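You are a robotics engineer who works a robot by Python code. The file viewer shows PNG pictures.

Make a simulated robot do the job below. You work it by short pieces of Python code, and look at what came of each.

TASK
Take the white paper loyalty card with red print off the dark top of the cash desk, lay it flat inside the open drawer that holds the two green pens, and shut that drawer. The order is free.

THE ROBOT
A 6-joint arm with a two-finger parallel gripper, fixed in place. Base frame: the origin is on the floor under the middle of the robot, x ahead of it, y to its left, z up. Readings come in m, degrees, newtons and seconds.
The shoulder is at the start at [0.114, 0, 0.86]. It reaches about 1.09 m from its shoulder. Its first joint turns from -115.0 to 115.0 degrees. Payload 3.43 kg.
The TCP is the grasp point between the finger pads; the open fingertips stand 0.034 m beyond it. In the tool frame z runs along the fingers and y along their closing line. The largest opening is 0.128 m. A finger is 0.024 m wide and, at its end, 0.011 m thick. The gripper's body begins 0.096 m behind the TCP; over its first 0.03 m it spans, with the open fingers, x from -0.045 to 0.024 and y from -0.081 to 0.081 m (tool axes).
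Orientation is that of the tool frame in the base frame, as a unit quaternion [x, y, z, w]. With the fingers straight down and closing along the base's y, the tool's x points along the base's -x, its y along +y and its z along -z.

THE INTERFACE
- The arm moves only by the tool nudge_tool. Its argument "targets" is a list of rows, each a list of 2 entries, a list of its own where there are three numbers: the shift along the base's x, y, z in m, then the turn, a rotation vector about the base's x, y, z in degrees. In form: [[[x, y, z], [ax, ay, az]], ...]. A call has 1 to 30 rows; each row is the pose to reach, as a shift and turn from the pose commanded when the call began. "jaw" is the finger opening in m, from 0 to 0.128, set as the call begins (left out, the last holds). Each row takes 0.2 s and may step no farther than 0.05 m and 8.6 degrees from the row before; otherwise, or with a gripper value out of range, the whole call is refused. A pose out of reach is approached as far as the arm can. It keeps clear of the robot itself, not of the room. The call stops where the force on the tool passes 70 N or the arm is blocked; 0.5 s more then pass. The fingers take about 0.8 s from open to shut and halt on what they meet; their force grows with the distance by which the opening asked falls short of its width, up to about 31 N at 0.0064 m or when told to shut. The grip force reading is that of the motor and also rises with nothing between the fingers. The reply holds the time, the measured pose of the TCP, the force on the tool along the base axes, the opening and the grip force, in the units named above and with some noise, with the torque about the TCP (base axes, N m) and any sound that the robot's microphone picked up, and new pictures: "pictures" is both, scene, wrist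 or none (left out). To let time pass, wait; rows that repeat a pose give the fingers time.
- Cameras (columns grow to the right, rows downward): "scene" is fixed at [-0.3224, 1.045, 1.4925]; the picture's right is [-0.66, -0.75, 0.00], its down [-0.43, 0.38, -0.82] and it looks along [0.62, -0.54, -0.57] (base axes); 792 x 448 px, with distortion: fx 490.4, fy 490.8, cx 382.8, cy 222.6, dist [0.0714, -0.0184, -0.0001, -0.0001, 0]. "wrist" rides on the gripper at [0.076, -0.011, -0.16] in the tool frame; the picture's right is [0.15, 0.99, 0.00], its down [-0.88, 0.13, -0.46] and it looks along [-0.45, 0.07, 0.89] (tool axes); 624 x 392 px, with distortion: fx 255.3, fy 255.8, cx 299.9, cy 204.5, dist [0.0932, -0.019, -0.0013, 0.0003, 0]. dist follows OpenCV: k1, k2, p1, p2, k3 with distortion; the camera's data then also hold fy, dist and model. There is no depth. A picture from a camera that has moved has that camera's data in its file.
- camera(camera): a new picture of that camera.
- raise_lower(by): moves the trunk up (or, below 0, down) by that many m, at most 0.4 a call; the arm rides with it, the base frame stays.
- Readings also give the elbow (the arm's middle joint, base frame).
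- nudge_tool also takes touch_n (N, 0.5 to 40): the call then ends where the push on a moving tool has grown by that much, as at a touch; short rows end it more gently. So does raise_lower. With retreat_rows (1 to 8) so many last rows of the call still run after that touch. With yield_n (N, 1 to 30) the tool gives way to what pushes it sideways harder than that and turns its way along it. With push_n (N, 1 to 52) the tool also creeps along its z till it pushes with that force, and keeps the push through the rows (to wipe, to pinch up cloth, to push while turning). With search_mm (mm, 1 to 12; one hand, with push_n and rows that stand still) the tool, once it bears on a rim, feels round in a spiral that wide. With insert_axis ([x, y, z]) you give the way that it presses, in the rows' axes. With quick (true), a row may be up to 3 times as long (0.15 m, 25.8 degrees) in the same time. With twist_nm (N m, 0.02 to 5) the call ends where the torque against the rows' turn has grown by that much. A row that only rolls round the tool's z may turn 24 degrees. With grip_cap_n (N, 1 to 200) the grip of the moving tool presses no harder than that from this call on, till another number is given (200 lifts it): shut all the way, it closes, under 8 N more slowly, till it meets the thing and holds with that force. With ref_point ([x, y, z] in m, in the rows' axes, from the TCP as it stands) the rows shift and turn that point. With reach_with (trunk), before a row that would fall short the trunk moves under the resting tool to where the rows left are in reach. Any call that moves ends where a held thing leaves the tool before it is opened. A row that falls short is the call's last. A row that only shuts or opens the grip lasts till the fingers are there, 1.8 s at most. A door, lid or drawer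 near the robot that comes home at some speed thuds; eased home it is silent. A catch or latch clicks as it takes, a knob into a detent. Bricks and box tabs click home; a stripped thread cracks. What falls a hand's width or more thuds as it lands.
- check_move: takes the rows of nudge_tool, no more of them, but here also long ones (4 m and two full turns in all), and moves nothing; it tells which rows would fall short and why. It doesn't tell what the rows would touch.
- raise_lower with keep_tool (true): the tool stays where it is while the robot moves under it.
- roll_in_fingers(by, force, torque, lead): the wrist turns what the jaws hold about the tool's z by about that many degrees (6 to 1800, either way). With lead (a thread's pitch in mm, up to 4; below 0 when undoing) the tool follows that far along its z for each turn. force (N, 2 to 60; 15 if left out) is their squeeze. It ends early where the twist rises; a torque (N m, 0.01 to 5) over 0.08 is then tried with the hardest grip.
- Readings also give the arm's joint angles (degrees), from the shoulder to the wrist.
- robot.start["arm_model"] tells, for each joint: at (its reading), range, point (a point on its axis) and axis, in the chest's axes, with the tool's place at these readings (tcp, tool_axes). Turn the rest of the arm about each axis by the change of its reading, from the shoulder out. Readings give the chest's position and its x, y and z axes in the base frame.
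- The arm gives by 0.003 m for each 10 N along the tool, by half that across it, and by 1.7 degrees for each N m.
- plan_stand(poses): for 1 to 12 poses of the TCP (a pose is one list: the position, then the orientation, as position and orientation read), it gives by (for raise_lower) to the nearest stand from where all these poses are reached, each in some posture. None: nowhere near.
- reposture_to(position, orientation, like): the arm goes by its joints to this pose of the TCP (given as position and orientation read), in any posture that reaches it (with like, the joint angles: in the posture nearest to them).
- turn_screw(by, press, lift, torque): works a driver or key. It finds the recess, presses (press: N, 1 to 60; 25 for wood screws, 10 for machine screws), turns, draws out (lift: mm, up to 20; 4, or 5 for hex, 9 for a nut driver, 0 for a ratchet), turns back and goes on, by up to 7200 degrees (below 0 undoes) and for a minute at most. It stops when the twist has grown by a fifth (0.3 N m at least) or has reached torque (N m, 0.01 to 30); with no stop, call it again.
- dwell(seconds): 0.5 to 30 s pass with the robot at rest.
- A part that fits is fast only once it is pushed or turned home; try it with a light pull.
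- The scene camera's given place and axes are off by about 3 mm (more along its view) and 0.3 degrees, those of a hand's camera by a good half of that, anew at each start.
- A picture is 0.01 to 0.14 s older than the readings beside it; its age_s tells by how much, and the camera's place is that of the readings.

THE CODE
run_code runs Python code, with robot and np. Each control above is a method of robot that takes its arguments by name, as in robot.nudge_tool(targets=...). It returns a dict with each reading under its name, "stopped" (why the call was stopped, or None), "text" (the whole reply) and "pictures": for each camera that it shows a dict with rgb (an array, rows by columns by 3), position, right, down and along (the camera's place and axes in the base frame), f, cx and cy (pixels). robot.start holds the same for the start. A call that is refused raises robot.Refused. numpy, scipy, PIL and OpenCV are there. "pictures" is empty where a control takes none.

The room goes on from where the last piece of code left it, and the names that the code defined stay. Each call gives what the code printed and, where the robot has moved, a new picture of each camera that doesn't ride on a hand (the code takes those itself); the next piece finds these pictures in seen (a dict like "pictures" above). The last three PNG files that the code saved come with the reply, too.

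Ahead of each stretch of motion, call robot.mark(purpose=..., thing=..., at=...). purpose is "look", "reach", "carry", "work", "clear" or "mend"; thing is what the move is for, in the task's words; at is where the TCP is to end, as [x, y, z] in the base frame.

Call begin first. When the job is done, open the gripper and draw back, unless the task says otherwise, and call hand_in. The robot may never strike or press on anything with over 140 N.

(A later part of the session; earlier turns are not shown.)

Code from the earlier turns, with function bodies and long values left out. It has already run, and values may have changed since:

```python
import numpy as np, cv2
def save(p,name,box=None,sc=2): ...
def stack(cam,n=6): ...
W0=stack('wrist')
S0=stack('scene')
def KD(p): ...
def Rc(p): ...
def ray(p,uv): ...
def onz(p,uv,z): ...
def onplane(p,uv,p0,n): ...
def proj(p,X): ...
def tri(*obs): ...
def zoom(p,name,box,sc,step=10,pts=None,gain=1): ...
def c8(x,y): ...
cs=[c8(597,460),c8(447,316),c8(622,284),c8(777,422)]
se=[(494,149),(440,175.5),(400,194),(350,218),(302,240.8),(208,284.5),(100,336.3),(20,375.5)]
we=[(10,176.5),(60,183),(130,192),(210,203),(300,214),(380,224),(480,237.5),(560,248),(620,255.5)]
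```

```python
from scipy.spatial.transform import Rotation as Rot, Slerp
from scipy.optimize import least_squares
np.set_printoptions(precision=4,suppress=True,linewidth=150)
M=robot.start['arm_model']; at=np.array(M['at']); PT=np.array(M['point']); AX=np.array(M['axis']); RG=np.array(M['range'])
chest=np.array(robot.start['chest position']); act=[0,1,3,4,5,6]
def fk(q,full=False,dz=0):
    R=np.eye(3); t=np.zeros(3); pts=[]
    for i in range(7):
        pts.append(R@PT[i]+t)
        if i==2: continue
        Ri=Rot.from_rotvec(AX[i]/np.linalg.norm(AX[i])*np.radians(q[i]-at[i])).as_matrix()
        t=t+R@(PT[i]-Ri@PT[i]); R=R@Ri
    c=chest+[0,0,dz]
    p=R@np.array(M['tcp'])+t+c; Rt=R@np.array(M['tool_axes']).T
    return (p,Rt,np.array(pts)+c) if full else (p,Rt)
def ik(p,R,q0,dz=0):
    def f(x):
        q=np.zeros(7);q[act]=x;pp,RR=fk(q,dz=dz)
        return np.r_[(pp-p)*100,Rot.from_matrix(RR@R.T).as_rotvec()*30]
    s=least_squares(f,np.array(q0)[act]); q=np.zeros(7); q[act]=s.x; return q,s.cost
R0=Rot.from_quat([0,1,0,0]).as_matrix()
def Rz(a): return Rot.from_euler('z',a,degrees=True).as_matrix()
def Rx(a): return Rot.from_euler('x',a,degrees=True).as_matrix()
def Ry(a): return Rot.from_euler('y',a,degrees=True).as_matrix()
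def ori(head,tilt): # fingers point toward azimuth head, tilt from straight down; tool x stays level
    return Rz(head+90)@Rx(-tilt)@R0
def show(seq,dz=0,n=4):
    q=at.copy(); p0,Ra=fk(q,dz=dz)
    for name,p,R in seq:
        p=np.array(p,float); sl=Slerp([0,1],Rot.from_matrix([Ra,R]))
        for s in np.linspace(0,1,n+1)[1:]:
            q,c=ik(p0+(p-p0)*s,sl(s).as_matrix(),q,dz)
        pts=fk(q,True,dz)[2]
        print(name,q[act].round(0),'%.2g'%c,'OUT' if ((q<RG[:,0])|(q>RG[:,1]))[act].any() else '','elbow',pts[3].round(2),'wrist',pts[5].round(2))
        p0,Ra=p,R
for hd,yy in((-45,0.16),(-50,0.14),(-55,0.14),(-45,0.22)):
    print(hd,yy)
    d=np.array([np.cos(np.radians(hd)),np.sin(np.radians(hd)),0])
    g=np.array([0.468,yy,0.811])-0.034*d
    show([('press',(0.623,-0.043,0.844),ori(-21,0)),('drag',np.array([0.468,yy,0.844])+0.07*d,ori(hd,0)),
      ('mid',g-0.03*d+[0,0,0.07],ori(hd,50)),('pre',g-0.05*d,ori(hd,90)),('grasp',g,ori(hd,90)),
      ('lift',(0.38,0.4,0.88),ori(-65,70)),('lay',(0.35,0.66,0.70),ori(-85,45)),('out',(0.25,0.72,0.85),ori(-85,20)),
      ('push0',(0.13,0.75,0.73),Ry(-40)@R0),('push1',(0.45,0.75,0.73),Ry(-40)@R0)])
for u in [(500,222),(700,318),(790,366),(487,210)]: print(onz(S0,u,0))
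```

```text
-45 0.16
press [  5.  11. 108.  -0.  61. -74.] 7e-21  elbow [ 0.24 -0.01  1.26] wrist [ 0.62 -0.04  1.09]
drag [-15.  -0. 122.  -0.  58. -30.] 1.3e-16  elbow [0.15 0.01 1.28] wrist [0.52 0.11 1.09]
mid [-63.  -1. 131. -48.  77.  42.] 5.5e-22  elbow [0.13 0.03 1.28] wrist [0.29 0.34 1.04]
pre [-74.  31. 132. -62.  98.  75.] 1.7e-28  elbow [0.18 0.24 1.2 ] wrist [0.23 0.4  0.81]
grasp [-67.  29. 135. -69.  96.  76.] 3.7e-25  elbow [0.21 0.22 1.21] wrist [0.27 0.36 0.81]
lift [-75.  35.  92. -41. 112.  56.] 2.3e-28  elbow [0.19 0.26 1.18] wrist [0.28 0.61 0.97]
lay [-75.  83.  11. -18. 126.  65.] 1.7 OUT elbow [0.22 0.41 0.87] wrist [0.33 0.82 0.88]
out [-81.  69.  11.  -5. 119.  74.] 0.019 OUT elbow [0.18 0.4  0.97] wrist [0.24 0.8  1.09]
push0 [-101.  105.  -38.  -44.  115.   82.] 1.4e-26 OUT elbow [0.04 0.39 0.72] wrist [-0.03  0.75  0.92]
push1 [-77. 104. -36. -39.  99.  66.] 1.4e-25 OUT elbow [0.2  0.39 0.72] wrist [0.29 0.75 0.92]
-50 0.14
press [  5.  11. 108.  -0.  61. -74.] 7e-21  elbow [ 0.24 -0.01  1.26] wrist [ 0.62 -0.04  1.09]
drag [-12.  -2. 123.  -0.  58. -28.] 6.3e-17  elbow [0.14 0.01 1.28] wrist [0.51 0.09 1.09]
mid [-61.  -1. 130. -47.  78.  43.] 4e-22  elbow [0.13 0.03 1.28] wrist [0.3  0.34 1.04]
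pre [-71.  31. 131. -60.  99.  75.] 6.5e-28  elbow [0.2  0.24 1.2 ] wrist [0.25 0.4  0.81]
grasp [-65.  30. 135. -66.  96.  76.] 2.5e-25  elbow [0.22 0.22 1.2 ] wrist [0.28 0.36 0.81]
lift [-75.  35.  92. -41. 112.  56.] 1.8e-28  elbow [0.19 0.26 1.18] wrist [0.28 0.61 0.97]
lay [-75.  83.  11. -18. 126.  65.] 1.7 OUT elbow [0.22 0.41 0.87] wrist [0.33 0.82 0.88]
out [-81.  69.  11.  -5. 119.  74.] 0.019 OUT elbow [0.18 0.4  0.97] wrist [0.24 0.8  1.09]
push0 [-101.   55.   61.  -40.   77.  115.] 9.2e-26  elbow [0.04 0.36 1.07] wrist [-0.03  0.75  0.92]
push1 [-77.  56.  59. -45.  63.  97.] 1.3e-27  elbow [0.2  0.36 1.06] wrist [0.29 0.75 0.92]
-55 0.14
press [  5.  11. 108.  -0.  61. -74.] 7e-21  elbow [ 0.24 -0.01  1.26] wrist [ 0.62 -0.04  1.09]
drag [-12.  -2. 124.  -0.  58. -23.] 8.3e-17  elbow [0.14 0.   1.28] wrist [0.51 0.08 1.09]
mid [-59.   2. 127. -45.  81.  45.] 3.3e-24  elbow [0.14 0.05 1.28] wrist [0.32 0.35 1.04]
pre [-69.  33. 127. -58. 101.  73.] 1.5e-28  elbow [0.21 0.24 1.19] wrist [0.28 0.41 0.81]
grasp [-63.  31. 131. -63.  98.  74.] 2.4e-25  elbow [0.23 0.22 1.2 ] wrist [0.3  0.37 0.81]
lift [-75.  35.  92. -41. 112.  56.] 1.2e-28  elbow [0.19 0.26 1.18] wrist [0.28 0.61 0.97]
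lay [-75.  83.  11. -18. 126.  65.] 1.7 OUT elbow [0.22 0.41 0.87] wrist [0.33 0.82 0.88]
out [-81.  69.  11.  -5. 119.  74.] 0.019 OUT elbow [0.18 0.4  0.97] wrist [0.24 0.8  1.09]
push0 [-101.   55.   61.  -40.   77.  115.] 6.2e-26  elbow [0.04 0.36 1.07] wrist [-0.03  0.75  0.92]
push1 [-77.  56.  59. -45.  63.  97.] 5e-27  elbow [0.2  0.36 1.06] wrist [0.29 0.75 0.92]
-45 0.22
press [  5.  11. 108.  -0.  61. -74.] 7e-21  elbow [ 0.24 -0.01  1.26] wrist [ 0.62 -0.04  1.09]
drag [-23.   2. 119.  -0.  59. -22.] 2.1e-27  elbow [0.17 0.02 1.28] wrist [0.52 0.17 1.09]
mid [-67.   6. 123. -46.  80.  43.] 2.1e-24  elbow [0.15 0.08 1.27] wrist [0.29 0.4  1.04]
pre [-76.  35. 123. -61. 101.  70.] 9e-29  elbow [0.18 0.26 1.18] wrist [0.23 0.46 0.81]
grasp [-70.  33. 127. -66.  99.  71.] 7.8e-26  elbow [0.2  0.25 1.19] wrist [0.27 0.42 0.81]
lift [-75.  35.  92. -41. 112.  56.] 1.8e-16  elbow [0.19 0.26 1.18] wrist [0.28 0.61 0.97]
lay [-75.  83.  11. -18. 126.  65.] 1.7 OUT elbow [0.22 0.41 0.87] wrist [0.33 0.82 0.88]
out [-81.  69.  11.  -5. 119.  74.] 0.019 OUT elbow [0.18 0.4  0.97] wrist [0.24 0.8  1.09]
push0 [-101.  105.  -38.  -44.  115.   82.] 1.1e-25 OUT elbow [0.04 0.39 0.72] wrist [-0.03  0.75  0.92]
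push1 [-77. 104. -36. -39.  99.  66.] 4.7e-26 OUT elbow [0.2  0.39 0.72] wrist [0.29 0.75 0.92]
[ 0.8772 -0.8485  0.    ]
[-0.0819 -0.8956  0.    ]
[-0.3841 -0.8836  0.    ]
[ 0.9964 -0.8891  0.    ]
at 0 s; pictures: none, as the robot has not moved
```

```python
print('mast foot',tri((S0,(497,412)),(W0,(225,10))))
zf=0.653
print('floor corner -y front',onz(W0,(334,40.5),zf),'floor +y front',onz(W0,(622,81),zf),'floor +y back',onz(W0,(523,235),zf))
print('scene -y floor edge',onz(S0,(388,310),zf),onz(S0,(310,247),zf))
for z in (0.735,0.745,0.755):
  print(z,'-y wall top',onz(S0,(408,295),z),onz(W0,(318,120),z),'+y wall top',onz(S0,(120,393),z),onz(W0,(600,215),z))
def hv(h): return np.array([np.cos(np.radians(h)),np.sin(np.radians(h)),0])
def oriB(head,tilt): return Rz(head-90)@Rx(tilt)@R0
def tcp_from_tip(tip,R): return np.array(tip)-0.034*R[:,2]
print('A')
hd=-45;d=hv(hd);g=np.array([0.468,0.16,0.811])-0.034*d
for H,e in ((45,45),(60,40),(75,35)):
    R=ori(H,90-e)
    show([('press',(0.623,-0.043,0.844),ori(-21,0)),('drag',np.array([0.468,0.16,0.844])+0.07*d,ori(hd,0)),('grasp',g,ori(hd,90)),
      ('c1',(0.43,0.4,0.9),ori(-10,70)),('c2',(0.40,0.7,0.85),ori(H*.7,55)),('lay',tcp_from_tip((0.39,0.87,0.675),R),R),('out',(0.25,0.8,0.85),ori(H,10))])
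print('B')
hd=69;d=hv(hd);g=np.array([0.62,-0.135,0.811])-0.034*d
for H,e in ((60,45),(90,40),(100,45)):
    R=oriB(H,90-e)
    show([('press',(0.6,-0.02,0.844),oriB(hd,0)),('drag',(0.59,-0.098,0.844),oriB(hd,0)),('mid',g-0.03*d+[0,0,.07],oriB(hd,45)),('pre',g-0.04*d,oriB(hd,90)),('grasp',g,oriB(hd,90)),
      ('c0',(0.58,-0.1,0.95),oriB(75,65)),('c1',(0.52,0.2,0.95),oriB(85,50)),('c2',(0.42,0.55,0.92),oriB(H,50)),('c3',(0.37,0.75,0.8),oriB(H,50)),('lay',tcp_from_tip((0.36,0.87,0.675),R),R),('out',(0.25,0.8,0.85),oriB(H,10))])
```

```text
mast foot (array([0.1417, 0.1716, 0.1356]), [0.006, 0.006])
floor corner -y front [0.2187 0.4916 0.653 ] floor +y front [0.2193 1.0054 0.653 ] floor +y back [0.5462 1.0182 0.653 ]
scene -y floor edge [0.301  0.4771 0.653 ] [0.6278 0.4763 0.653 ]
0.735 -y wall top [0.2451 0.4681 0.735 ] [0.3377 0.4806 0.735 ] +y wall top [0.4063 1.0233 0.735 ] [0.4409 1.0389 0.735 ]
0.745 -y wall top [0.2376 0.4757 0.745 ] [0.3362 0.4797 0.745 ] +y wall top [0.3967 1.0236 0.745 ] [0.4372 1.0257 0.745 ]
0.755 -y wall top [0.2301 0.4833 0.755 ] [0.3347 0.4788 0.755 ] +y wall top [0.3871 1.0239 0.755 ] [0.4334 1.0126 0.755 ]
A
press [  5.  11. 108.  -0.  61. -74.] 7e-21  elbow [ 0.24 -0.01  1.26] wrist [ 0.62 -0.04  1.09]
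drag [-15.  -0. 122.  -0.  58. -30.] 1.3e-16  elbow [0.15 0.01 1.28] wrist [0.52 0.11 1.09]
grasp [-67.  29. 135. -69.  96.  76.] 2.9e-20  elbow [0.21 0.22 1.21] wrist [0.27 0.36 0.81]
c1 [-79.  12. 124. -76.  75.  44.] 7.5e-28  elbow [0.14 0.13 1.26] wrist [0.2  0.44 0.99]
c2 [-79.  29.  97. -77.  39.  16.] 1.6e-26  elbow [0.16 0.23 1.21] wrist [0.22 0.59 0.99]
lay [-80.  54.  69. -56.  29. -12.] 4.6e-25  elbow [0.18 0.36 1.07] wrist [0.25 0.73 0.88]
out [-82.  52.  43.  -6.  78. -52.] 5.4e-23  elbow [0.16 0.35 1.09] wrist [0.22 0.77 1.1 ]
press [  5.  11. 108.  -0.  61. -74.] 7e-21  elbow [ 0.24 -0.01  1.26] wrist [ 0.62 -0.04  1.09]
drag [-15.  -0. 122.  -0.  58. -30.] 1.3e-16  elbow [0.15 0.01 1.28] wrist [0.52 0.11 1.09]
grasp [-67.  29. 135. -69.  96.  76.] 2.9e-20  elbow [0.21 0.22 1.21] wrist [0.27 0.36 0.81]
c1 [-79.  12. 124. -76.  75.  44.] 7.5e-28  elbow [0.14 0.13 1.26] wrist [0.2  0.44 0.99]
c2 [-77.  26. 102. -85.  28.  16.] 2.1e-23  elbow [0.17 0.22 1.22] wrist [0.25 0.56 0.99]
lay [-76.  51.  79. -83.  12.   3.] 5.5e-23  elbow [0.2  0.34 1.09] wrist [0.28 0.68 0.86]
out [-81.  50.  46.  -4.  75. -68.] 1.1e-21  elbow [0.17 0.34 1.1 ] wrist [0.23 0.76 1.1 ]
press [  5.  11. 108.  -0.  61. -74.] 7e-21  elbow [ 0.24 -0.01  1.26] wrist [ 0.62 -0.04  1.09]
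drag [-15.  -0. 122.  -0.  58. -30.] 1.3e-16  elbow [0.15 0.01 1.28] wrist [0.52 0.11 1.09]
grasp [-67.  29. 135. -69.  96.  76.] 2.9e-20  elbow [0.21 0.22 1.21] wrist [0.27 0.36 0.81]
c1 [-79.  12. 124. -76.  75.  44.] 7.5e-28  elbow [0.14 0.13 1.26] wrist [0.2  0.44 0.99]
c2 [-73.  24. 105. -97.  17.  20.] 1.6e-21  elbow [0.17 0.2  1.23] wrist [0.27 0.54 0.99]
lay [ -72.   50.   84. -198.    9.  106.] 1.1e-25 OUT elbow [0.22 0.33 1.1 ] wrist [0.33 0.64 0.84]
out [ -81.   49.   47. -181.  -74.   96.] 1.1e-20 OUT elbow [0.17 0.34 1.1 ] wrist [0.24 0.76 1.1 ]
B
press [  2.   8. 112.  -0.  60.  19.] 2.3e-21  elbow [ 0.22 -0.    1.27] wrist [ 0.6  -0.02  1.09]
drag [ 12.   8. 112.  -0.  60.   9.] 6.5e-24  elbow [ 0.21 -0.02  1.27] wrist [ 0.59 -0.1   1.09]
mid [ 41.  19. 103.  42.  80. -36.] 2.4e-26  elbow [ 0.25 -0.11  1.24] wrist [ 0.53 -0.36  1.06]
pre [ 48.  43. 103.  67. 105. -59.] 3.9e-28  elbow [ 0.33 -0.24  1.14] wrist [ 0.5  -0.44  0.81]
grasp [ 45.  42. 106.  69. 102. -60.] 2.1e-27  elbow [ 0.33 -0.22  1.15] wrist [ 0.52 -0.4   0.81]
c0 [ 38.  15. 109.  57.  93. -40.] 1.8e-16  elbow [ 0.23 -0.09  1.26] wrist [ 0.52 -0.32  1.06]
c1 [ -1.  -5. 125.  56.  67. -20.] 1e-24  elbow [0.12 0.   1.28] wrist [0.5  0.01 1.11]
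c2 [-61.   3. 120.  -9.   7.  99.] 3.5e-20  elbow [0.14 0.06 1.28] wrist [0.32 0.38 1.08]
c3 [-75.  32.  98. -83.  11. 182.] 5.5e-24 OUT elbow [0.18 0.25 1.2 ] wrist [0.27 0.58 0.96]
lay [-78.  50.  76. -54.  16. 156.] 2e-17  elbow [0.19 0.34 1.1 ] wrist [0.26 0.7  0.88]
out [-81.  50.  45.  -4.  75. 112.] 1.4e-22  elbow [0.17 0.34 1.1 ] wrist [0.23 0.76 1.1 ]
press [  2.   8. 112.  -0.  60.  19.] 2.3e-21  elbow [ 0.22 -0.    1.27] wrist [ 0.6  -0.02  1.09]
drag [ 12.   8. 112.  -0.  60.   9.] 6.5e-24  elbow [ 0.21 -0.02  1.27] wrist [ 0.59 -0.1   1.09]
mid [ 41.  19. 103.  42.  80. -36.] 2.4e-26  elbow [ 0.25 -0.11  1.24] wrist [ 0.53 -0.36  1.06]
pre [ 48.  43. 103.  67. 105. -59.] 3.9e-28  elbow [ 0.33 -0.24  1.14] wrist [ 0.5  -0.44  0.81]
grasp [ 45.  42. 106.  69. 102. -60.] 2.1e-27  elbow [ 0.33 -0.22  1.15] wrist [ 0.52 -0.4   0.81]
c0 [ 38.  15. 109.  57.  93. -40.] 1.8e-16  elbow [ 0.23 -0.09  1.26] wrist [ 0.52 -0.32  1.06]
c1 [ -1.  -5. 125.  56.  67. -20.] 1e-24  elbow [0.12 0.   1.28] wrist [0.5  0.01 1.11]
c2 [-49.   7. 115.  65.  33.   0.] 2.7e-24  elbow [0.18 0.07 1.27] wrist [0.42 0.36 1.08]
c3 [-65.  32.  96.  78.  19.  -4.] 1.5e-25  elbow [0.22 0.24 1.19] wrist [0.37 0.56 0.96]
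lay [-69.  50.  80.  84.  16.  -7.] 3.9e-28  elbow [0.24 0.33 1.1 ] wrist [0.36 0.65 0.86]
out [-80.  50.  46.   2.  74.  79.] 4.3e-21  elbow [0.18 0.34 1.1 ] wrist [0.25 0.76 1.1 ]
press [  2.   8. 112.  -0.  60.  19.] 2.3e-21  elbow [ 0.22 -0.    1.27] wrist [ 0.6  -0.02  1.09]
drag [ 12.   8. 112.  -0.  60.   9.] 6.5e-24  elbow [ 0.21 -0.02  1.27] wrist [ 0.59 -0.1   1.09]
mid [ 41.  19. 103.  42.  80. -36.] 2.4e-26  elbow [ 0.25 -0.11  1.24] wrist [ 0.53 -0.36  1.06]
pre [ 48.  43. 103.  67. 105. -59.] 3.9e-28  elbow [ 0.33 -0.24  1.14] wrist [ 0.5  -0.44  0.81]
grasp [ 45.  42. 106.  69. 102. -60.] 2.1e-27  elbow [ 0.33 -0.22  1.15] wrist [ 0.52 -0.4   0.81]
c0 [ 38.  15. 109.  57.  93. -40.] 1.8e-16  elbow [ 0.23 -0.09  1.26] wrist [ 0.52 -0.32  1.06]
c1 [ -1.  -5. 125.  56.  67. -20.] 1e-24  elbow [0.12 0.   1.28] wrist [0.5  0.01 1.11]
c2 [-47.  10. 111.  63.  43.  -6.] 3.7e-26  elbow [0.19 0.08 1.27] wrist [0.45 0.36 1.08]
c3 [-63.  34.  93.  73.  29.  -7.] 3.3e-27  elbow [0.24 0.24 1.18] wrist [0.4  0.56 0.96]
lay [-67.  53.  72.  58.  27.  11.] 9.2e-28  elbow [0.25 0.33 1.08] wrist [0.4  0.67 0.88]
out [-79.  50.  46.   4.  75.  69.] 6.8e-22  elbow [0.18 0.34 1.1 ] wrist [0.26 0.76 1.1 ]
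at 0 s; pictures: none, as the robot has not moved
```

```python
from scipy.interpolate import CubicSpline, PchipInterpolator
from scipy.spatial.transform import RotationSpline
last=robot.start
def pose(r=None):
    r=r or last
    return np.array(r['position'],float),Rot.from_quat(r['orientation']).as_matrix()
def plan(wps,step=0.04,astep=7.0,ease=True,start=None,nmin=2):
    p0,Ra=start or pose()
    P=np.array([p0]+[np.array(w[0],float) for w in wps]); Rs=Rot.from_matrix([Ra]+[w[1] for w in wps])
    seg=[max(np.linalg.norm(P[i+1]-P[i])/step,np.degrees((Rs[i+1]*Rs[i].inv()).magnitude())/astep,1e-3) for i in range(len(wps))]
    T=np.r_[0,np.cumsum(seg)]
    fp=PchipInterpolator(T,P); fr=Slerp(T,Rs)
    n=max(nmin,int(np.ceil(T[-1]))+(2 if ease else 0))
    w=np.ones(n)
    if ease and n>=4: w[[0,-1]]=0.33; w[[1,-2]]=0.7
    s=np.clip(np.cumsum(w)/w.sum()*T[-1],0,T[-1])
    poses=[(fp(t),fr(t).as_matrix()) for t in s]
    rows=[[(p-p0).round(5).tolist(),Rot.from_matrix(R@Ra.T).as_rotvec(degrees=True).round(3).tolist()] for p,R in poses]
    return rows,poses
def run(rows,**k):
    global last
    last=robot.nudge_tool(targets=rows,**k); print(last['text']); return last
C=np.array([onz(S0,u,0.81) for u in cs]); cc=C.mean(0)
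la=(C[1]-C[0])+(C[2]-C[3]); la/=np.linalg.norm(la); hd=np.degrees(np.arctan2(la[1],la[0]))+90
print(cc,hd)
pp=cc+0.018*hv(hd)
hover=np.r_[pp[:2],0.81+0.034+0.05]
rows,_=plan([((0.53,0.12,0.97),oriB(hd+6,0)),(hover,oriB(hd,0))])
print(len(rows),robot.check_move(targets=rows)['text'])
robot.mark(purpose='reach',thing='white paper loyalty card',at=[float(pp[0]),float(pp[1]),0.844])
run(rows,jaw=0.006)
W1=stack('wrist',4); save(W1,'w1.png')
```

```text
[ 0.5999 -0.0339  0.81  ] 69.03616979559509
16 every row is in reach
t: 3.7
position: [0.6059, -0.0176, 0.8937]
orientation: [0.182, 0.983, -0.001, -0.001]
wrist_force: [1.1, 1.4, -0.2]
torque: [-0.01, 0.0, -0.02]
opening: 0.0054
grip_force: 0.0
joint angles: [2.0, 6.9, 0.0, 106.2, -0.2, 67.1, 19.0]
elbow: [0.2055, -0.0027, 1.2731]
joints allow a turn about the tool's z of: [150.0, -190.0]
trunk travel left (down, up): [-0.375, 0.415]
chest position: [0.1143, -0.0, 0.8599]
chest axes: [[1.0, 0.0, -0.0001], [0.0, 1.0, 0.0], [0.0001, 0.0, 1.0]]
at 4 s; pictures: scene, w1.png
```

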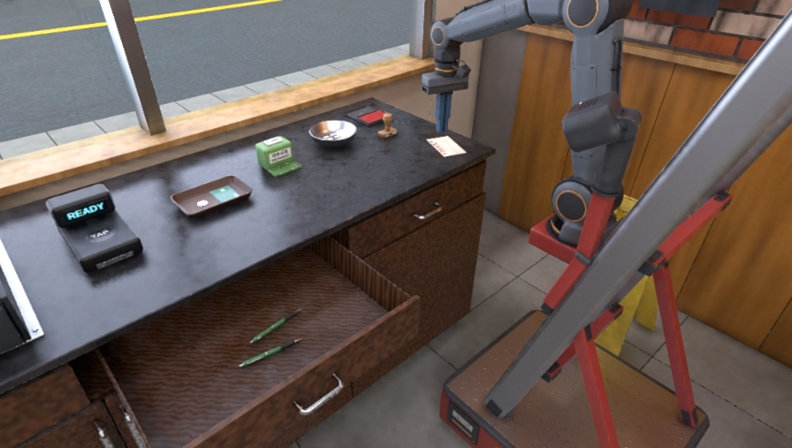

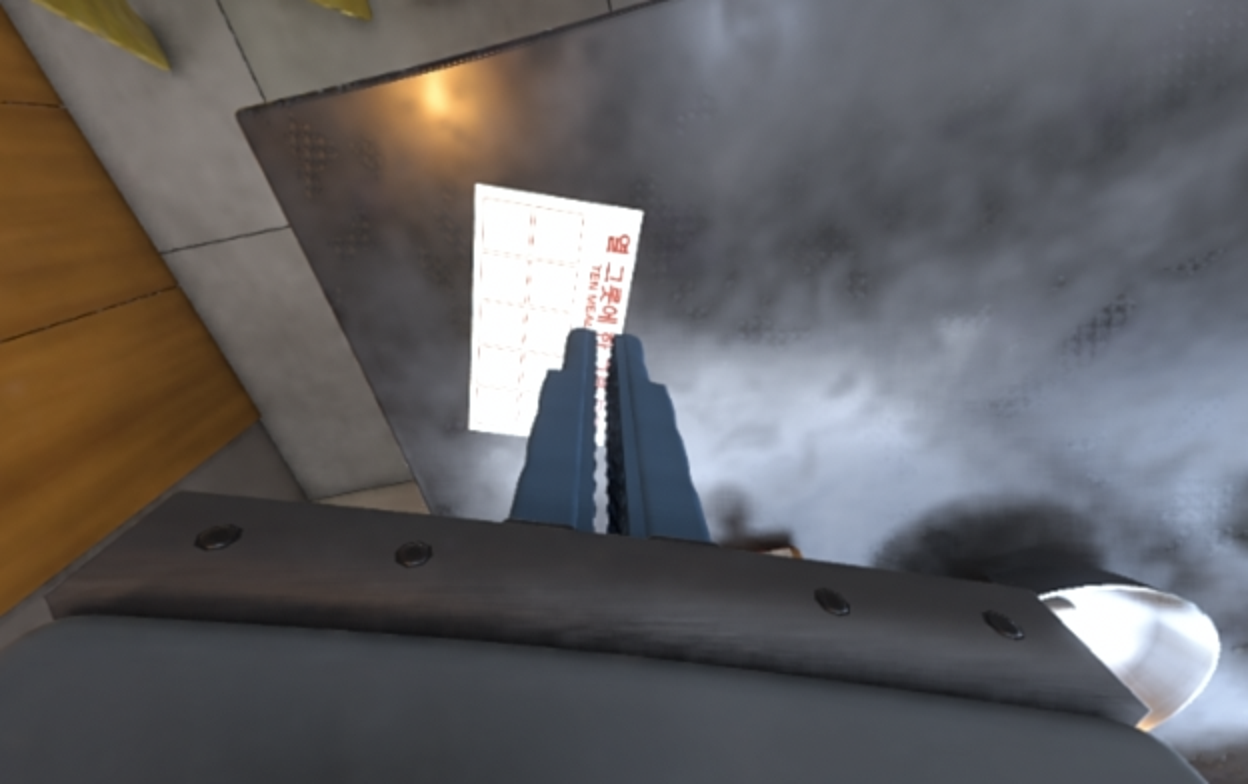

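```python
def edge_pts(p,a,b,n=12,w=4):
    g=p['rgb'].astype(np.float32).mean(2); a=np.array(a,float);b=np.array(b,float)
    t=(b-a)/np.linalg.norm(b-a); nn=np.array([-t[1],t[0]]); out=[]
    for s in np.linspace(0.05,0.95,n):
        c=a+(b-a)*s; o=np.arange(-w,w+.01,0.1); prof=0
        for k in (-1,0,1):
            q=c+np.outer(o,nn)+k*t
            prof=prof+cv2.remap(g,q[:,0].astype(np.float32)[None],q[:,1].astype(np.float32)[None],cv2.INTER_CUBIC)[0]
        gr=np.abs(np.convolve(prof,np.r_[np.ones(7),0,-np.ones(7)],'valid')); out.append(c+nn*o[7+gr.argmax()])
    return np.array(out)
cw=[(321.5,105),(237.5,91.3),(234,214.3)]
print(tri((S0,cs[0]),(W1,cw[0]),(W0,(17.5,215.8))),tri((S0,cs[3]),(W1,cw[1])),tri((S0,cs[2]),(W1,cw[2])))
ee=edge_pts(W1,(121,63),(213,248))
for z in (0.806,0.81,0.814):
    Q=np.array([onz(W1,u,z) for u in cw]); print(z,Q[:,:2].tolist(),np.linalg.norm(Q[0]-Q[1]),np.linalg.norm(Q[2]-Q[1]))
    print(np.array([onz(W1,u,z)[:2] for u in ee]).T)
    print('corner',onz(W1,(117.5,56.5),z))
zoom(W1,'a.png',(100,30,340,270),5,20,pts=list(ee)+cw)
```

```text
(array([0.5609, 0.0131, 0.7995]), [0.0015, 0.0006, 0.0019]) (array([ 0.5343, -0.0579,  0.8031]), [0.0004, 0.0004]) (array([ 0.6508, -0.0998,  0.8076]), [0.0016, 0.0016])
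0.806 [[0.5606812162340066, 0.01265248271629234], [0.5345004941066664, -0.05696572083774025], [0.6501566561542157, -0.10132465367677981]] 0.07437825271677007 0.12387115379371985
[[ 0.5039  0.5151  0.527   0.5396  0.553   0.5672  0.5824  0.5986  0.6159  0.6344  0.6541  0.6747]
 [-0.1431 -0.143  -0.1431 -0.143  -0.143  -0.1431 -0.143  -0.1429 -0.1428 -0.1429 -0.1426 -0.1411]]
corner [ 0.4927 -0.1421  0.806 ]
0.81 [[0.5602001592448006, 0.01245714263985324], [0.5344437600044514, -0.056032726982995676], [0.6482254299604683, -0.09967271439514641]] 0.07317277050093912 0.12186351758960774
[[ 0.5044  0.5154  0.527   0.5394  0.5526  0.5667  0.5816  0.5975  0.6145  0.6327  0.6521  0.6724]
 [-0.1408 -0.1407 -0.1408 -0.1407 -0.1407 -0.1408 -0.1407 -0.1406 -0.1405 -0.1405 -0.1403 -0.1388]]
corner [ 0.4933 -0.1398  0.81  ]
0.814 [[0.5597191022555947, 0.01226180256341415], [0.5343870259022364, -0.05509973312825113], [0.646294203766721, -0.09802077511351309]] 0.0719672882851082 0.11985588138549565
[[ 0.5048  0.5156  0.5271  0.5393  0.5522  0.5661  0.5808  0.5964  0.6132  0.6311  0.6501  0.6701]
 [-0.1385 -0.1384 -0.1385 -0.1383 -0.1383 -0.1384 -0.1384 -0.1382 -0.1382 -0.1382 -0.138  -0.1365]]
corner [ 0.4939 -0.1375  0.814 ]
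at 4 s; pictures: a.png
```

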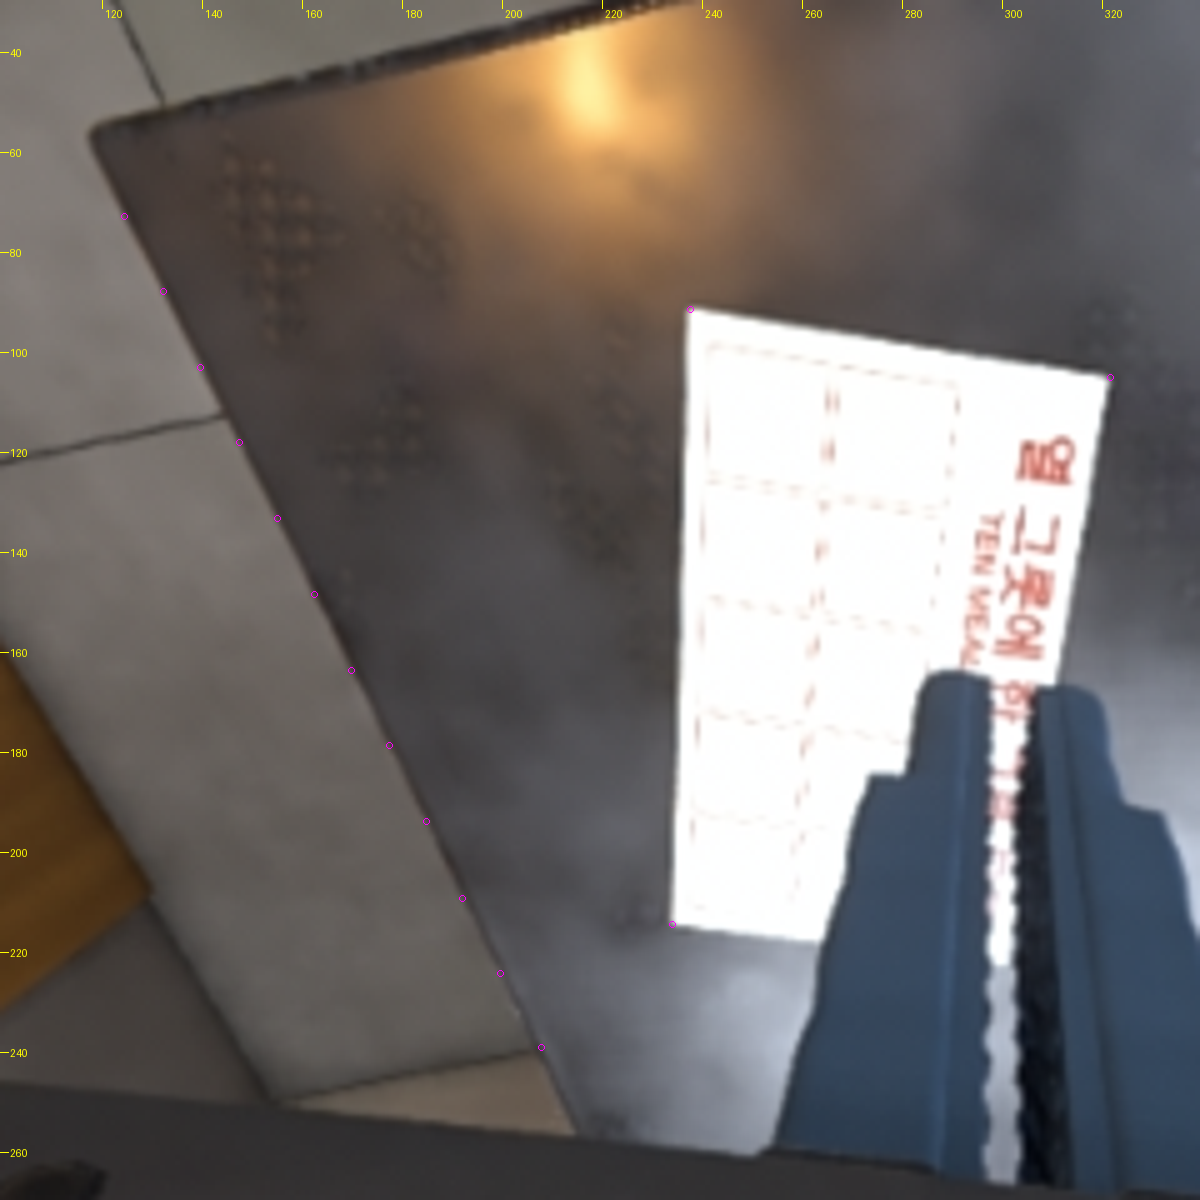

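```python
zd=0.80
Q=np.array([onz(W1,u,zd) for u in cw]); cc=(Q[0]+Q[2])/2
la=Q[2]-Q[1]; hd=np.degrees(np.arctan2(la[1],la[0]))+90
print(Q,cc,hd,np.array([onz(W1,u,zd)[1] for u in ee]))
pp=cc+0.017*hv(hd)
robot.mark(purpose='reach',thing='white paper loyalty card',at=[float(pp[0]),float(pp[1]),0.834])
rows,_=plan([(np.r_[pp[:2],0.847],oriB(69,0))],step=0.025); run(rows)
rows,_=plan([(np.r_[pp[:2],0.826],oriB(69,0))],step=0.002,ease=False); run(rows,touch_n=3)
W2=stack('wrist',3); save(W2,'w2.png')
```

```text
[[ 0.5614  0.0129  0.8   ]
 [ 0.5346 -0.0584  0.8   ]
 [ 0.6531 -0.1038  0.8   ]] [ 0.6072 -0.0454  0.8   ] 69.01611048087523 [-0.1466 -0.1465 -0.1466 -0.1465 -0.1465 -0.1466 -0.1465 -0.1464 -0.1463 -0.1464 -0.1461 -0.1445]
t: 5.0
position: [0.6139, -0.0305, 0.8465]
orientation: [0.181, 0.983, 0.002, 0.001]
wrist_force: [-0.1, -0.7, -0.1]
torque: [0.03, 0.02, 0.0]
opening: 0.0054
grip_force: 0.1
joint angles: [3.6, 10.0, 0.0, 109.1, 0.2, 60.8, 17.2]
elbow: [0.2252, -0.007, 1.268]
joints allow a turn about the tool's z of: [150.0, -190.0]
trunk travel left (down, up): [-0.375, 0.415]
chest position: [0.1143, -0.0, 0.8599]
chest axes: [[1.0, 0.0, 0.0], [0.0, 1.0, 0.0], [0.0, 0.0, 1.0]]
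t: 7.3
position: [0.6142, -0.0282, 0.8347]
orientation: [0.181, 0.983, 0.002, 0.001]
wrist_force: [0.6, 0.0, 0.1]
torque: [-0.02, 0.01, 0.03]
opening: 0.0055
grip_force: 0.1
joint angles: [3.3, 10.8, 0.0, 109.9, 0.2, 59.1, 17.5]
elbow: [0.2329, -0.0079, 1.2661]
joints allow a turn about the tool's z of: [150.0, -190.0]
trunk travel left (down, up): [-0.375, 0.415]
chest position: [0.1143, -0.0, 0.8599]
chest axes: [[1.0, 0.0, 0.0], [0.0, 1.0, 0.0], [0.0, 0.0, 1.0]]
stopped in row 9: the force on the tool changed by as much as was asked; the commanded pose now lies on the row's line, as far along as the tool got
at 7 s; pictures: scene, w2.png
```

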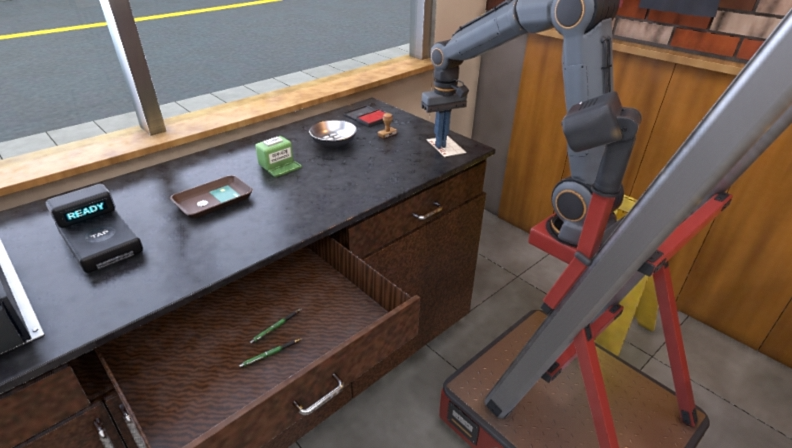

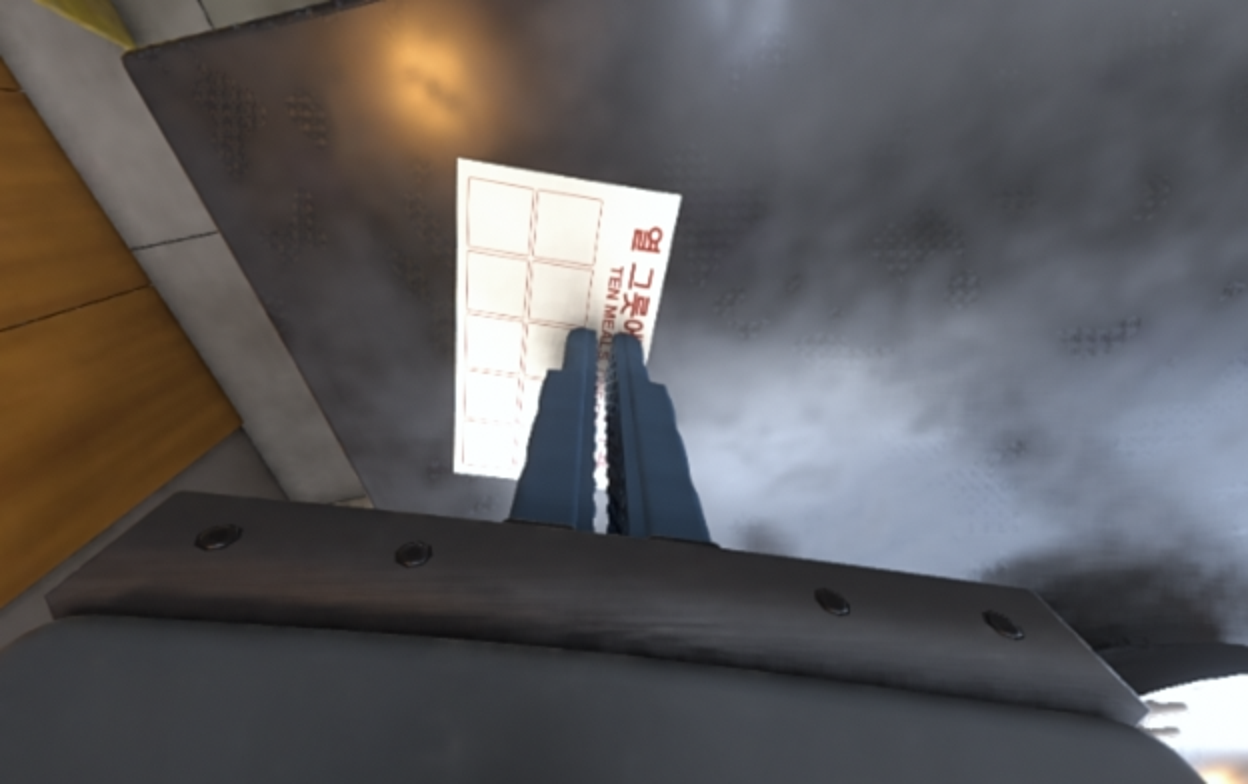

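```python
p,R=pose()
D=np.array([-0.022,-0.087,0])
robot.mark(purpose='work',thing='white paper loyalty card',at=(p+D).round(4).tolist())
w=np.array([0,0,.3,.6,.9,1,1,1,1,1,1,.9,.6,.3]); s=np.cumsum(w)/w.sum()
rows=[[(D*k+[0,0,-0.0006]).round(5).tolist(),[0,0,0]] for k in s]
run(rows,push_n=4)
W3=stack('wrist',4); save(W3,'w3.png')
```

```text
t: 10.4
position: [0.5925, -0.1166, 0.8354]
orientation: [0.181, 0.983, 0.003, 0.001]
wrist_force: [0.7, 1.5, 3.1]
torque: [0.04, 0.0, -0.03]
opening: 0.0052
grip_force: 0.1
joint angles: [13.8, 9.7, 0.0, 111.4, 0.3, 58.8, 7.0]
elbow: [0.2238, -0.0259, 1.2672]
joints allow a turn about the tool's z of: [160.0, -180.0]
trunk travel left (down, up): [-0.375, 0.415]
chest position: [0.1143, -0.0, 0.8599]
chest axes: [[1.0, 0.0, 0.0], [0.0, 1.0, 0.0], [0.0, 0.0, 1.0]]
at 10 s; pictures: scene, w3.png
```

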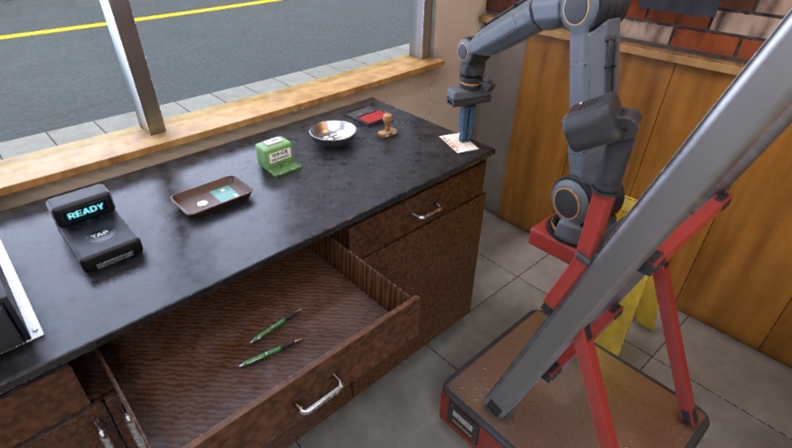

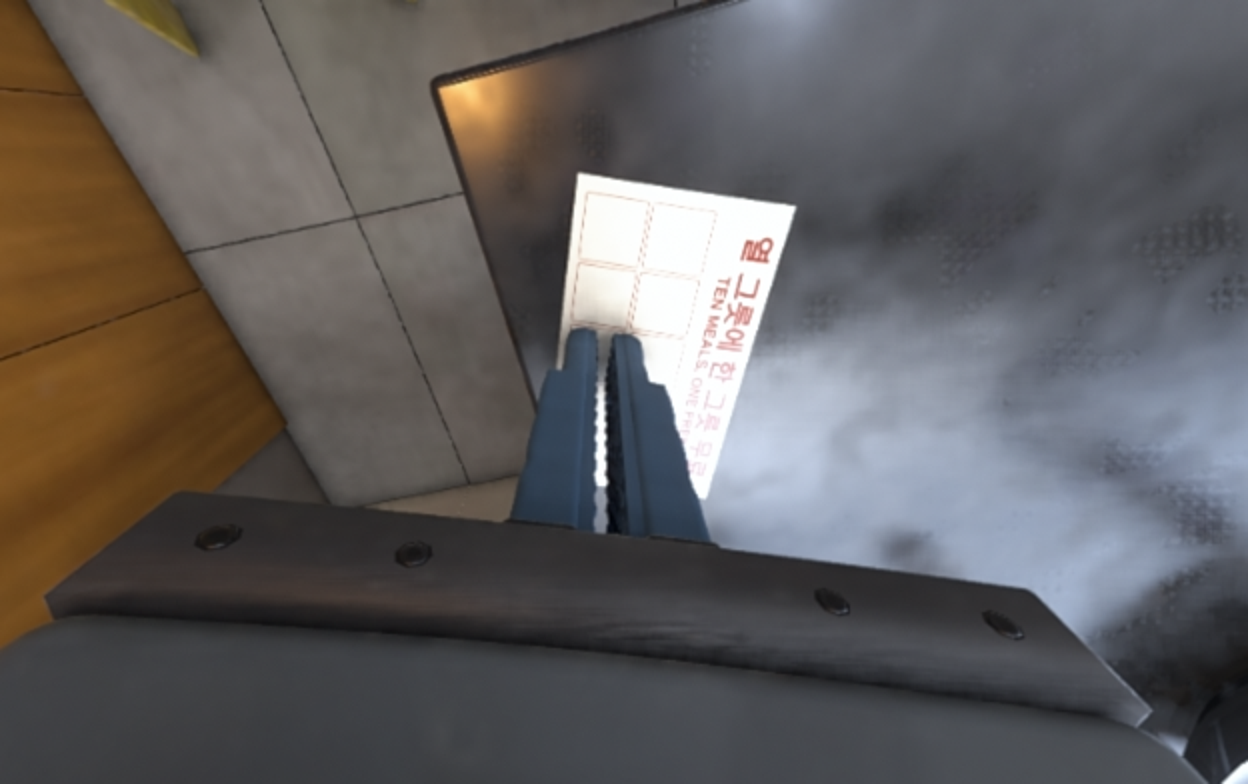

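```python
def card_corners(p,box=None,thr=200):
    g=p['rgb'].min(2); m=(g>thr).astype(np.uint8); return m
cw3=[(397.5,102.8),(289.3,86)]
Q=np.array([onz(W3,u,zd) for u in cw3]); print(Q,np.linalg.norm(Q[0]-Q[1]))
e1=np.array([onz(W3,u,zd) for u in edge_pts(W3,(397,103),(353,247))]); e2=np.array([onz(W3,u,zd) for u in edge_pts(W3,(289.3,86),(278.5,180))])
for e in (e1,e2): print(np.degrees(np.arctan(np.polyfit(e[:,0],e[:,1],1)[0])),e[0],e[-1])
e3=edge_pts(W3,(215,46),(266,203),w=3); print(np.array([onz(W3,u,zd)[1] for u in e3]))
zoom(W3,'a.png',(190,30,430,270),5,20,pts=list(e3)+cw3)
print(last['position'],robot.start['wrist_force'])
```

```text
[[ 0.5523 -0.0358  0.8   ]
 [ 0.5251 -0.1067  0.8   ]] 0.07593863772810551
-21.023253478525387 [ 0.5569 -0.0374  0.8   ] [ 0.6614 -0.0776  0.8   ]
-20.90893204167358 [ 0.5277 -0.1082  0.8   ] [ 0.5853 -0.1303  0.8   ]
[-0.1473 -0.1472 -0.1473 -0.1471 -0.1472 -0.1472 -0.1471 -0.1471 -0.147  -0.147  -0.1469 -0.1451]
[0.5925, -0.1166, 0.8354] [0.4, -0.3, 0.0]
at 10 s; pictures: a.png
```

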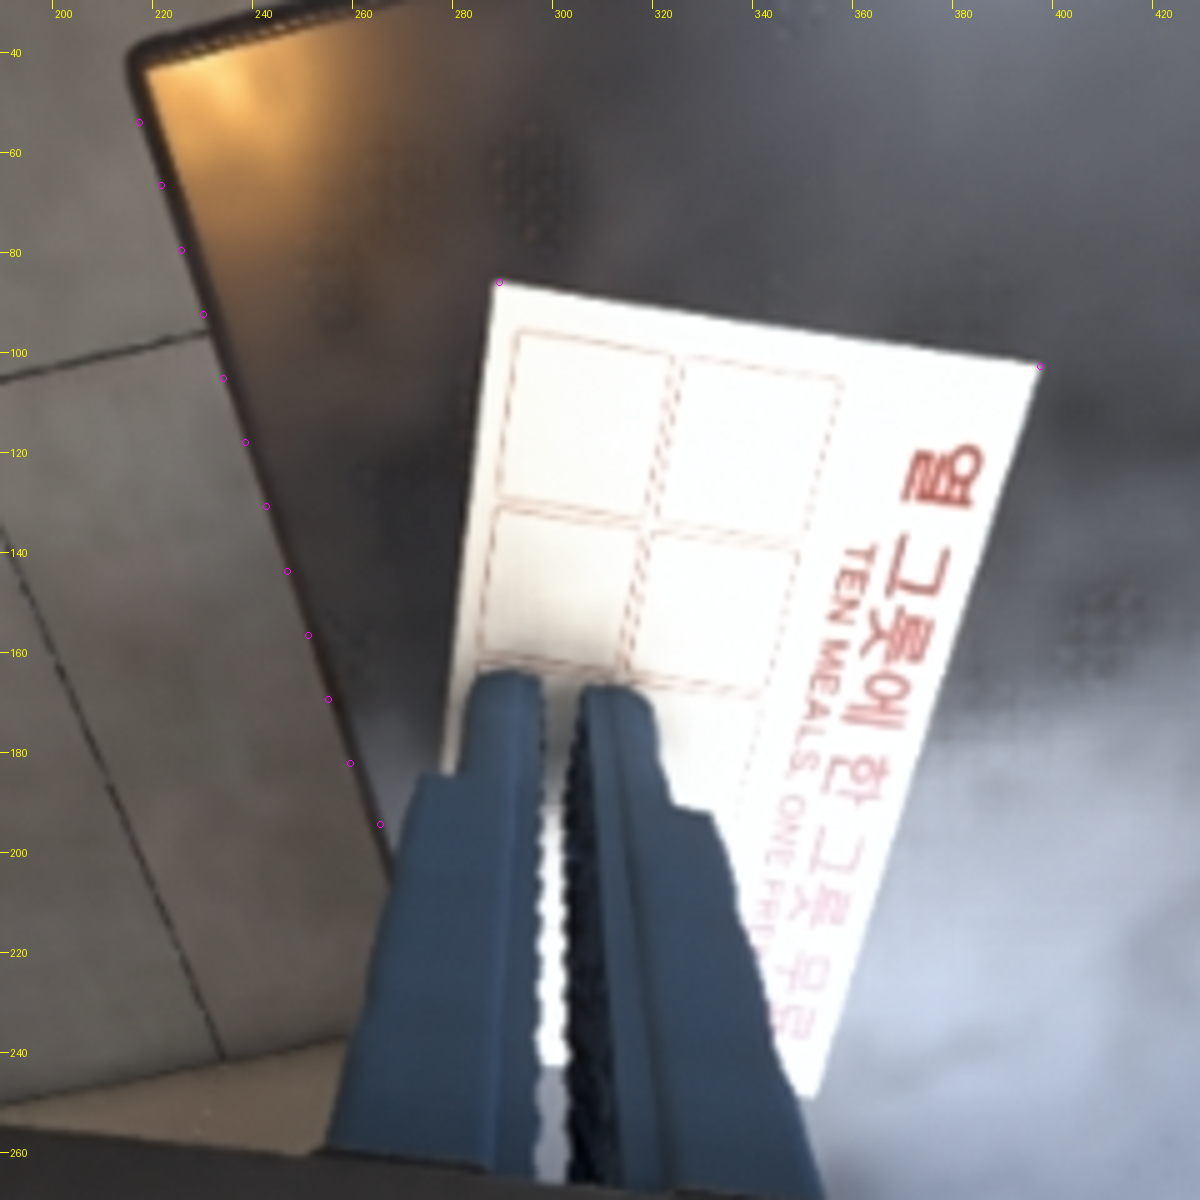

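```python
def card_from(p,uvA,uvB):
    A=onz(p,uvA,zd);B=onz(p,uvB,zd); u=(A-B)/np.linalg.norm(A-B); l=np.array([u[1],-u[0],0])
    return (A+B)/2+0.0635*l,np.degrees(np.arctan2(u[1],u[0])),np.linalg.norm(A-B)
cc,hd,wd=card_from(W3,*cw3); print(cc,hd,wd)
pp=cc+0.020*hv(hd); p,R=pose(); R=oriB(69,0)
robot.mark(purpose='mend',thing='white paper loyalty card',at=[float(pp[0]),float(pp[1]),0.835])
m=lambda k,z:np.r_[(p+(pp-p)*k)[:2],z]
rv=Rot.from_matrix(R@pose()[1].T).as_rotvec(degrees=True).round(3).tolist()
rows=[[(m(k,z)-p).round(5).tolist(),rv] for k,z in ((0,0.843),(0.25,0.847),(0.7,0.847),(0.97,0.843),(1,0.837))]
run(rows)
p,R=pose()
D=np.array([-0.004,-0.022,0])
robot.mark(purpose='work',thing='white paper loyalty card',at=(p+D*37/22-[0,0,.002]).round(4).tolist())
w=np.array([0,0,0,0,.4,.8,1,1,1,1,.8]); s=np.cumsum(w)/w.sum()
dz=0.834-p[2]
rows=[[(D*k+[0,0,dz]).round(5).tolist(),[0,0,0]] for k in s]
run(rows,push_n=8)
W4=stack('wrist',4); zoom(W4,'a.png',(190,30,430,270),5,20)
```

```text
[ 0.598 -0.094  0.8  ] 69.03578097936702 0.07593863772810551
t: 11.8
position: [0.6064, -0.0732, 0.8343]
orientation: [0.186, 0.983, -0.003, -0.002]
wrist_force: [1.1, 0.3, 0.6]
torque: [0.01, -0.02, -0.01]
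opening: 0.005
grip_force: 0.0
joint angles: [8.3, 10.5, 0.0, 110.3, -0.4, 59.4, 13.3]
elbow: [0.2322, -0.0189, 1.2683]
joints allow a turn about the tool's z of: [160.0, -180.0]
trunk travel left (down, up): [-0.375, 0.415]
chest position: [0.1144, -0.0, 0.8599]
chest axes: [[1.0, 0.0, -0.0001], [0.0, 1.0, 0.0], [0.0001, 0.0, 1.0]]
t: 14.5
position: [0.6023, -0.0943, 0.8346]
orientation: [0.186, 0.983, -0.001, 0.0]
wrist_force: [-0.8, 3.7, 7.4]
torque: [0.12, -0.01, 0.01]
opening: 0.0058
grip_force: 1.0
joint angles: [10.9, 10.4, 0.0, 110.4, -0.1, 59.2, 10.5]
elbow: [0.2304, -0.023, 1.2656]
joints allow a turn about the tool's z of: [160.0, -180.0]
trunk travel left (down, up): [-0.375, 0.415]
chest position: [0.1142, 0.0001, 0.86]
chest axes: [[1.0, 0.0, 0.0002], [0.0, 1.0, -0.0001], [-0.0002, 0.0001, 1.0]]
at 15 s; pictures: scene, a.png
```

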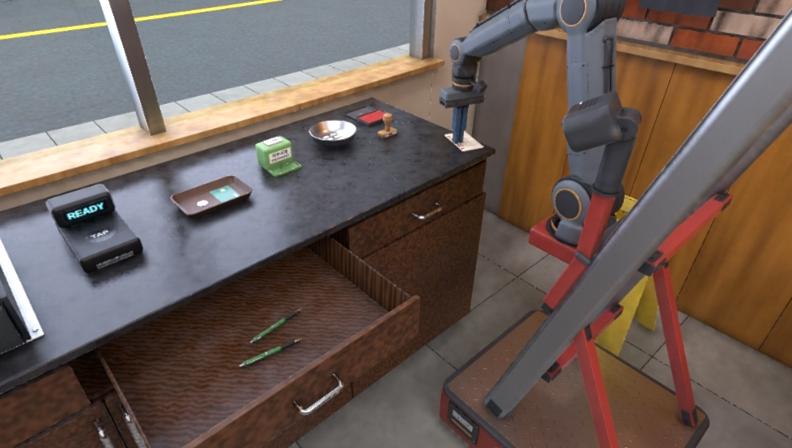

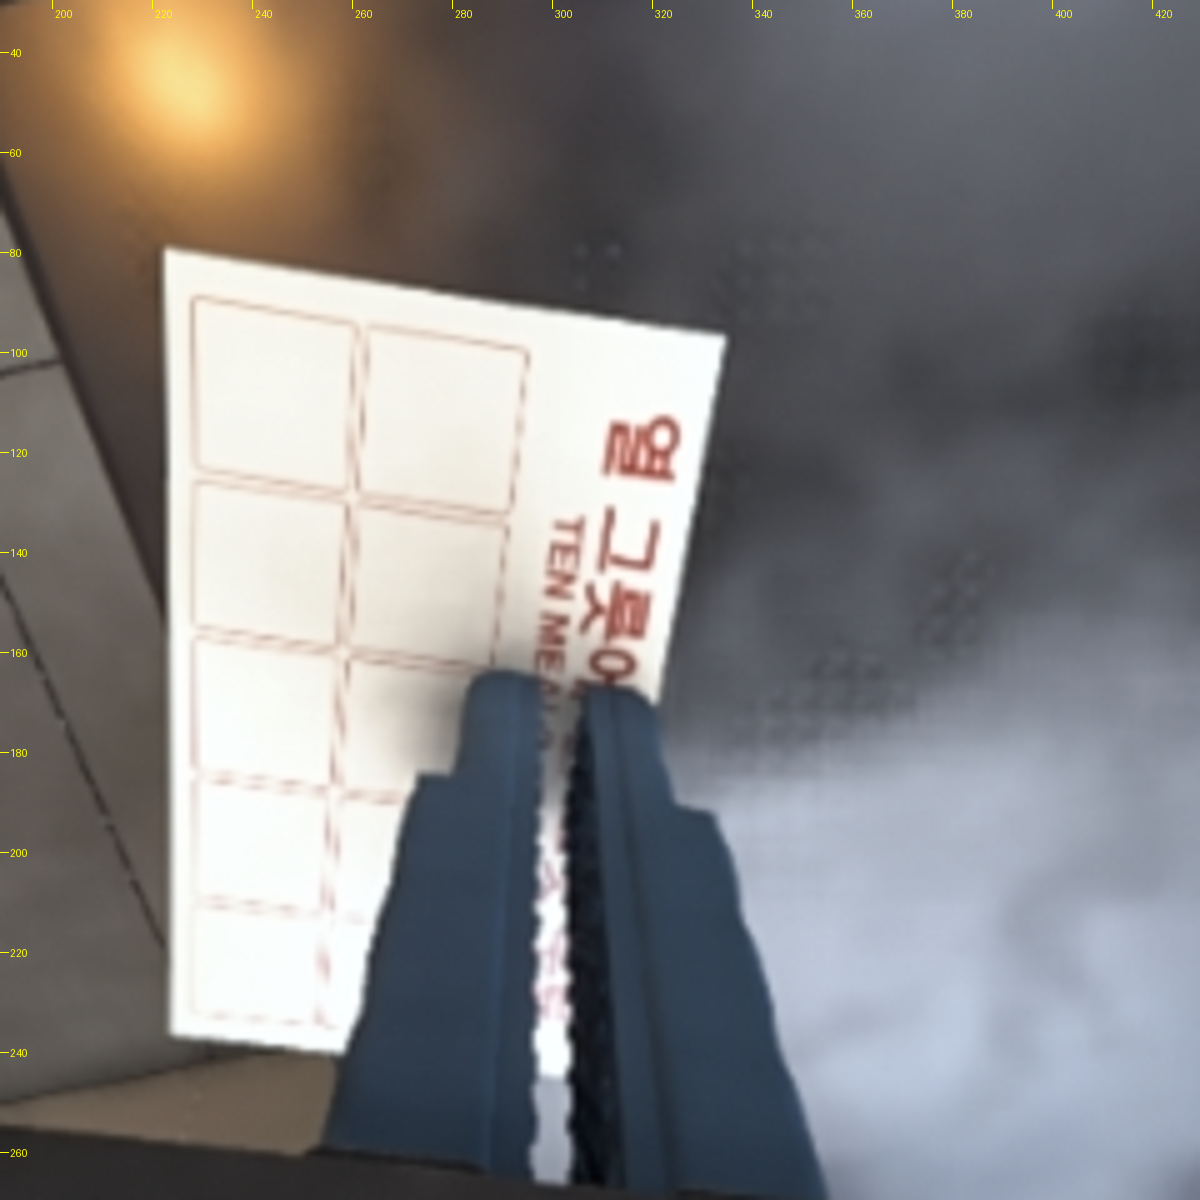

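```python
cc,hd,wd=card_from(W4,(334.5,96.6),(222.3,79)); print(cc,hd,wd,onz(W4,(223.3,236),zd))
dy=-0.1315-cc[1]; print(dy)
assert -0.025<dy<-0.005
p,R=pose(); D=np.array([-0.002,dy,0])
robot.mark(purpose='work',thing='white paper loyalty card',at=(p+D).round(4).tolist())
w=np.array([.6,1,1,1,.8,.4]); s=np.cumsum(w)/w.sum()
run([[(D*k).round(5).tolist(),[0,0,0]] for k in s],push_n=8)
W5=stack('wrist',4); zoom(W5,'a.png',(170,30,410,270),5,20)
```

```text
[ 0.5926 -0.1146  0.8   ] 69.40312399523987 0.07652871261948772 [ 0.6385 -0.1732  0.8   ]
-0.016924096924370705
t: 16.0
position: [0.5998, -0.1103, 0.834]
orientation: [0.186, 0.983, -0.001, 0.0]
wrist_force: [-1.2, 2.7, 7.9]
torque: [0.15, -0.01, -0.01]
opening: 0.0058
grip_force: 0.9
joint angles: [12.9, 10.6, 0.0, 110.2, -0.1, 59.2, 8.5]
elbow: [0.2278, -0.0266, 1.2646]
joints allow a turn about the tool's z of: [160.0, -180.0]
trunk travel left (down, up): [-0.375, 0.415]
chest position: [0.1141, 0.0001, 0.86]
chest axes: [[1.0, 0.0001, 0.0002], [-0.0001, 1.0, -0.0001], [-0.0002, 0.0001, 1.0]]
at 16 s; pictures: scene, a.png
```

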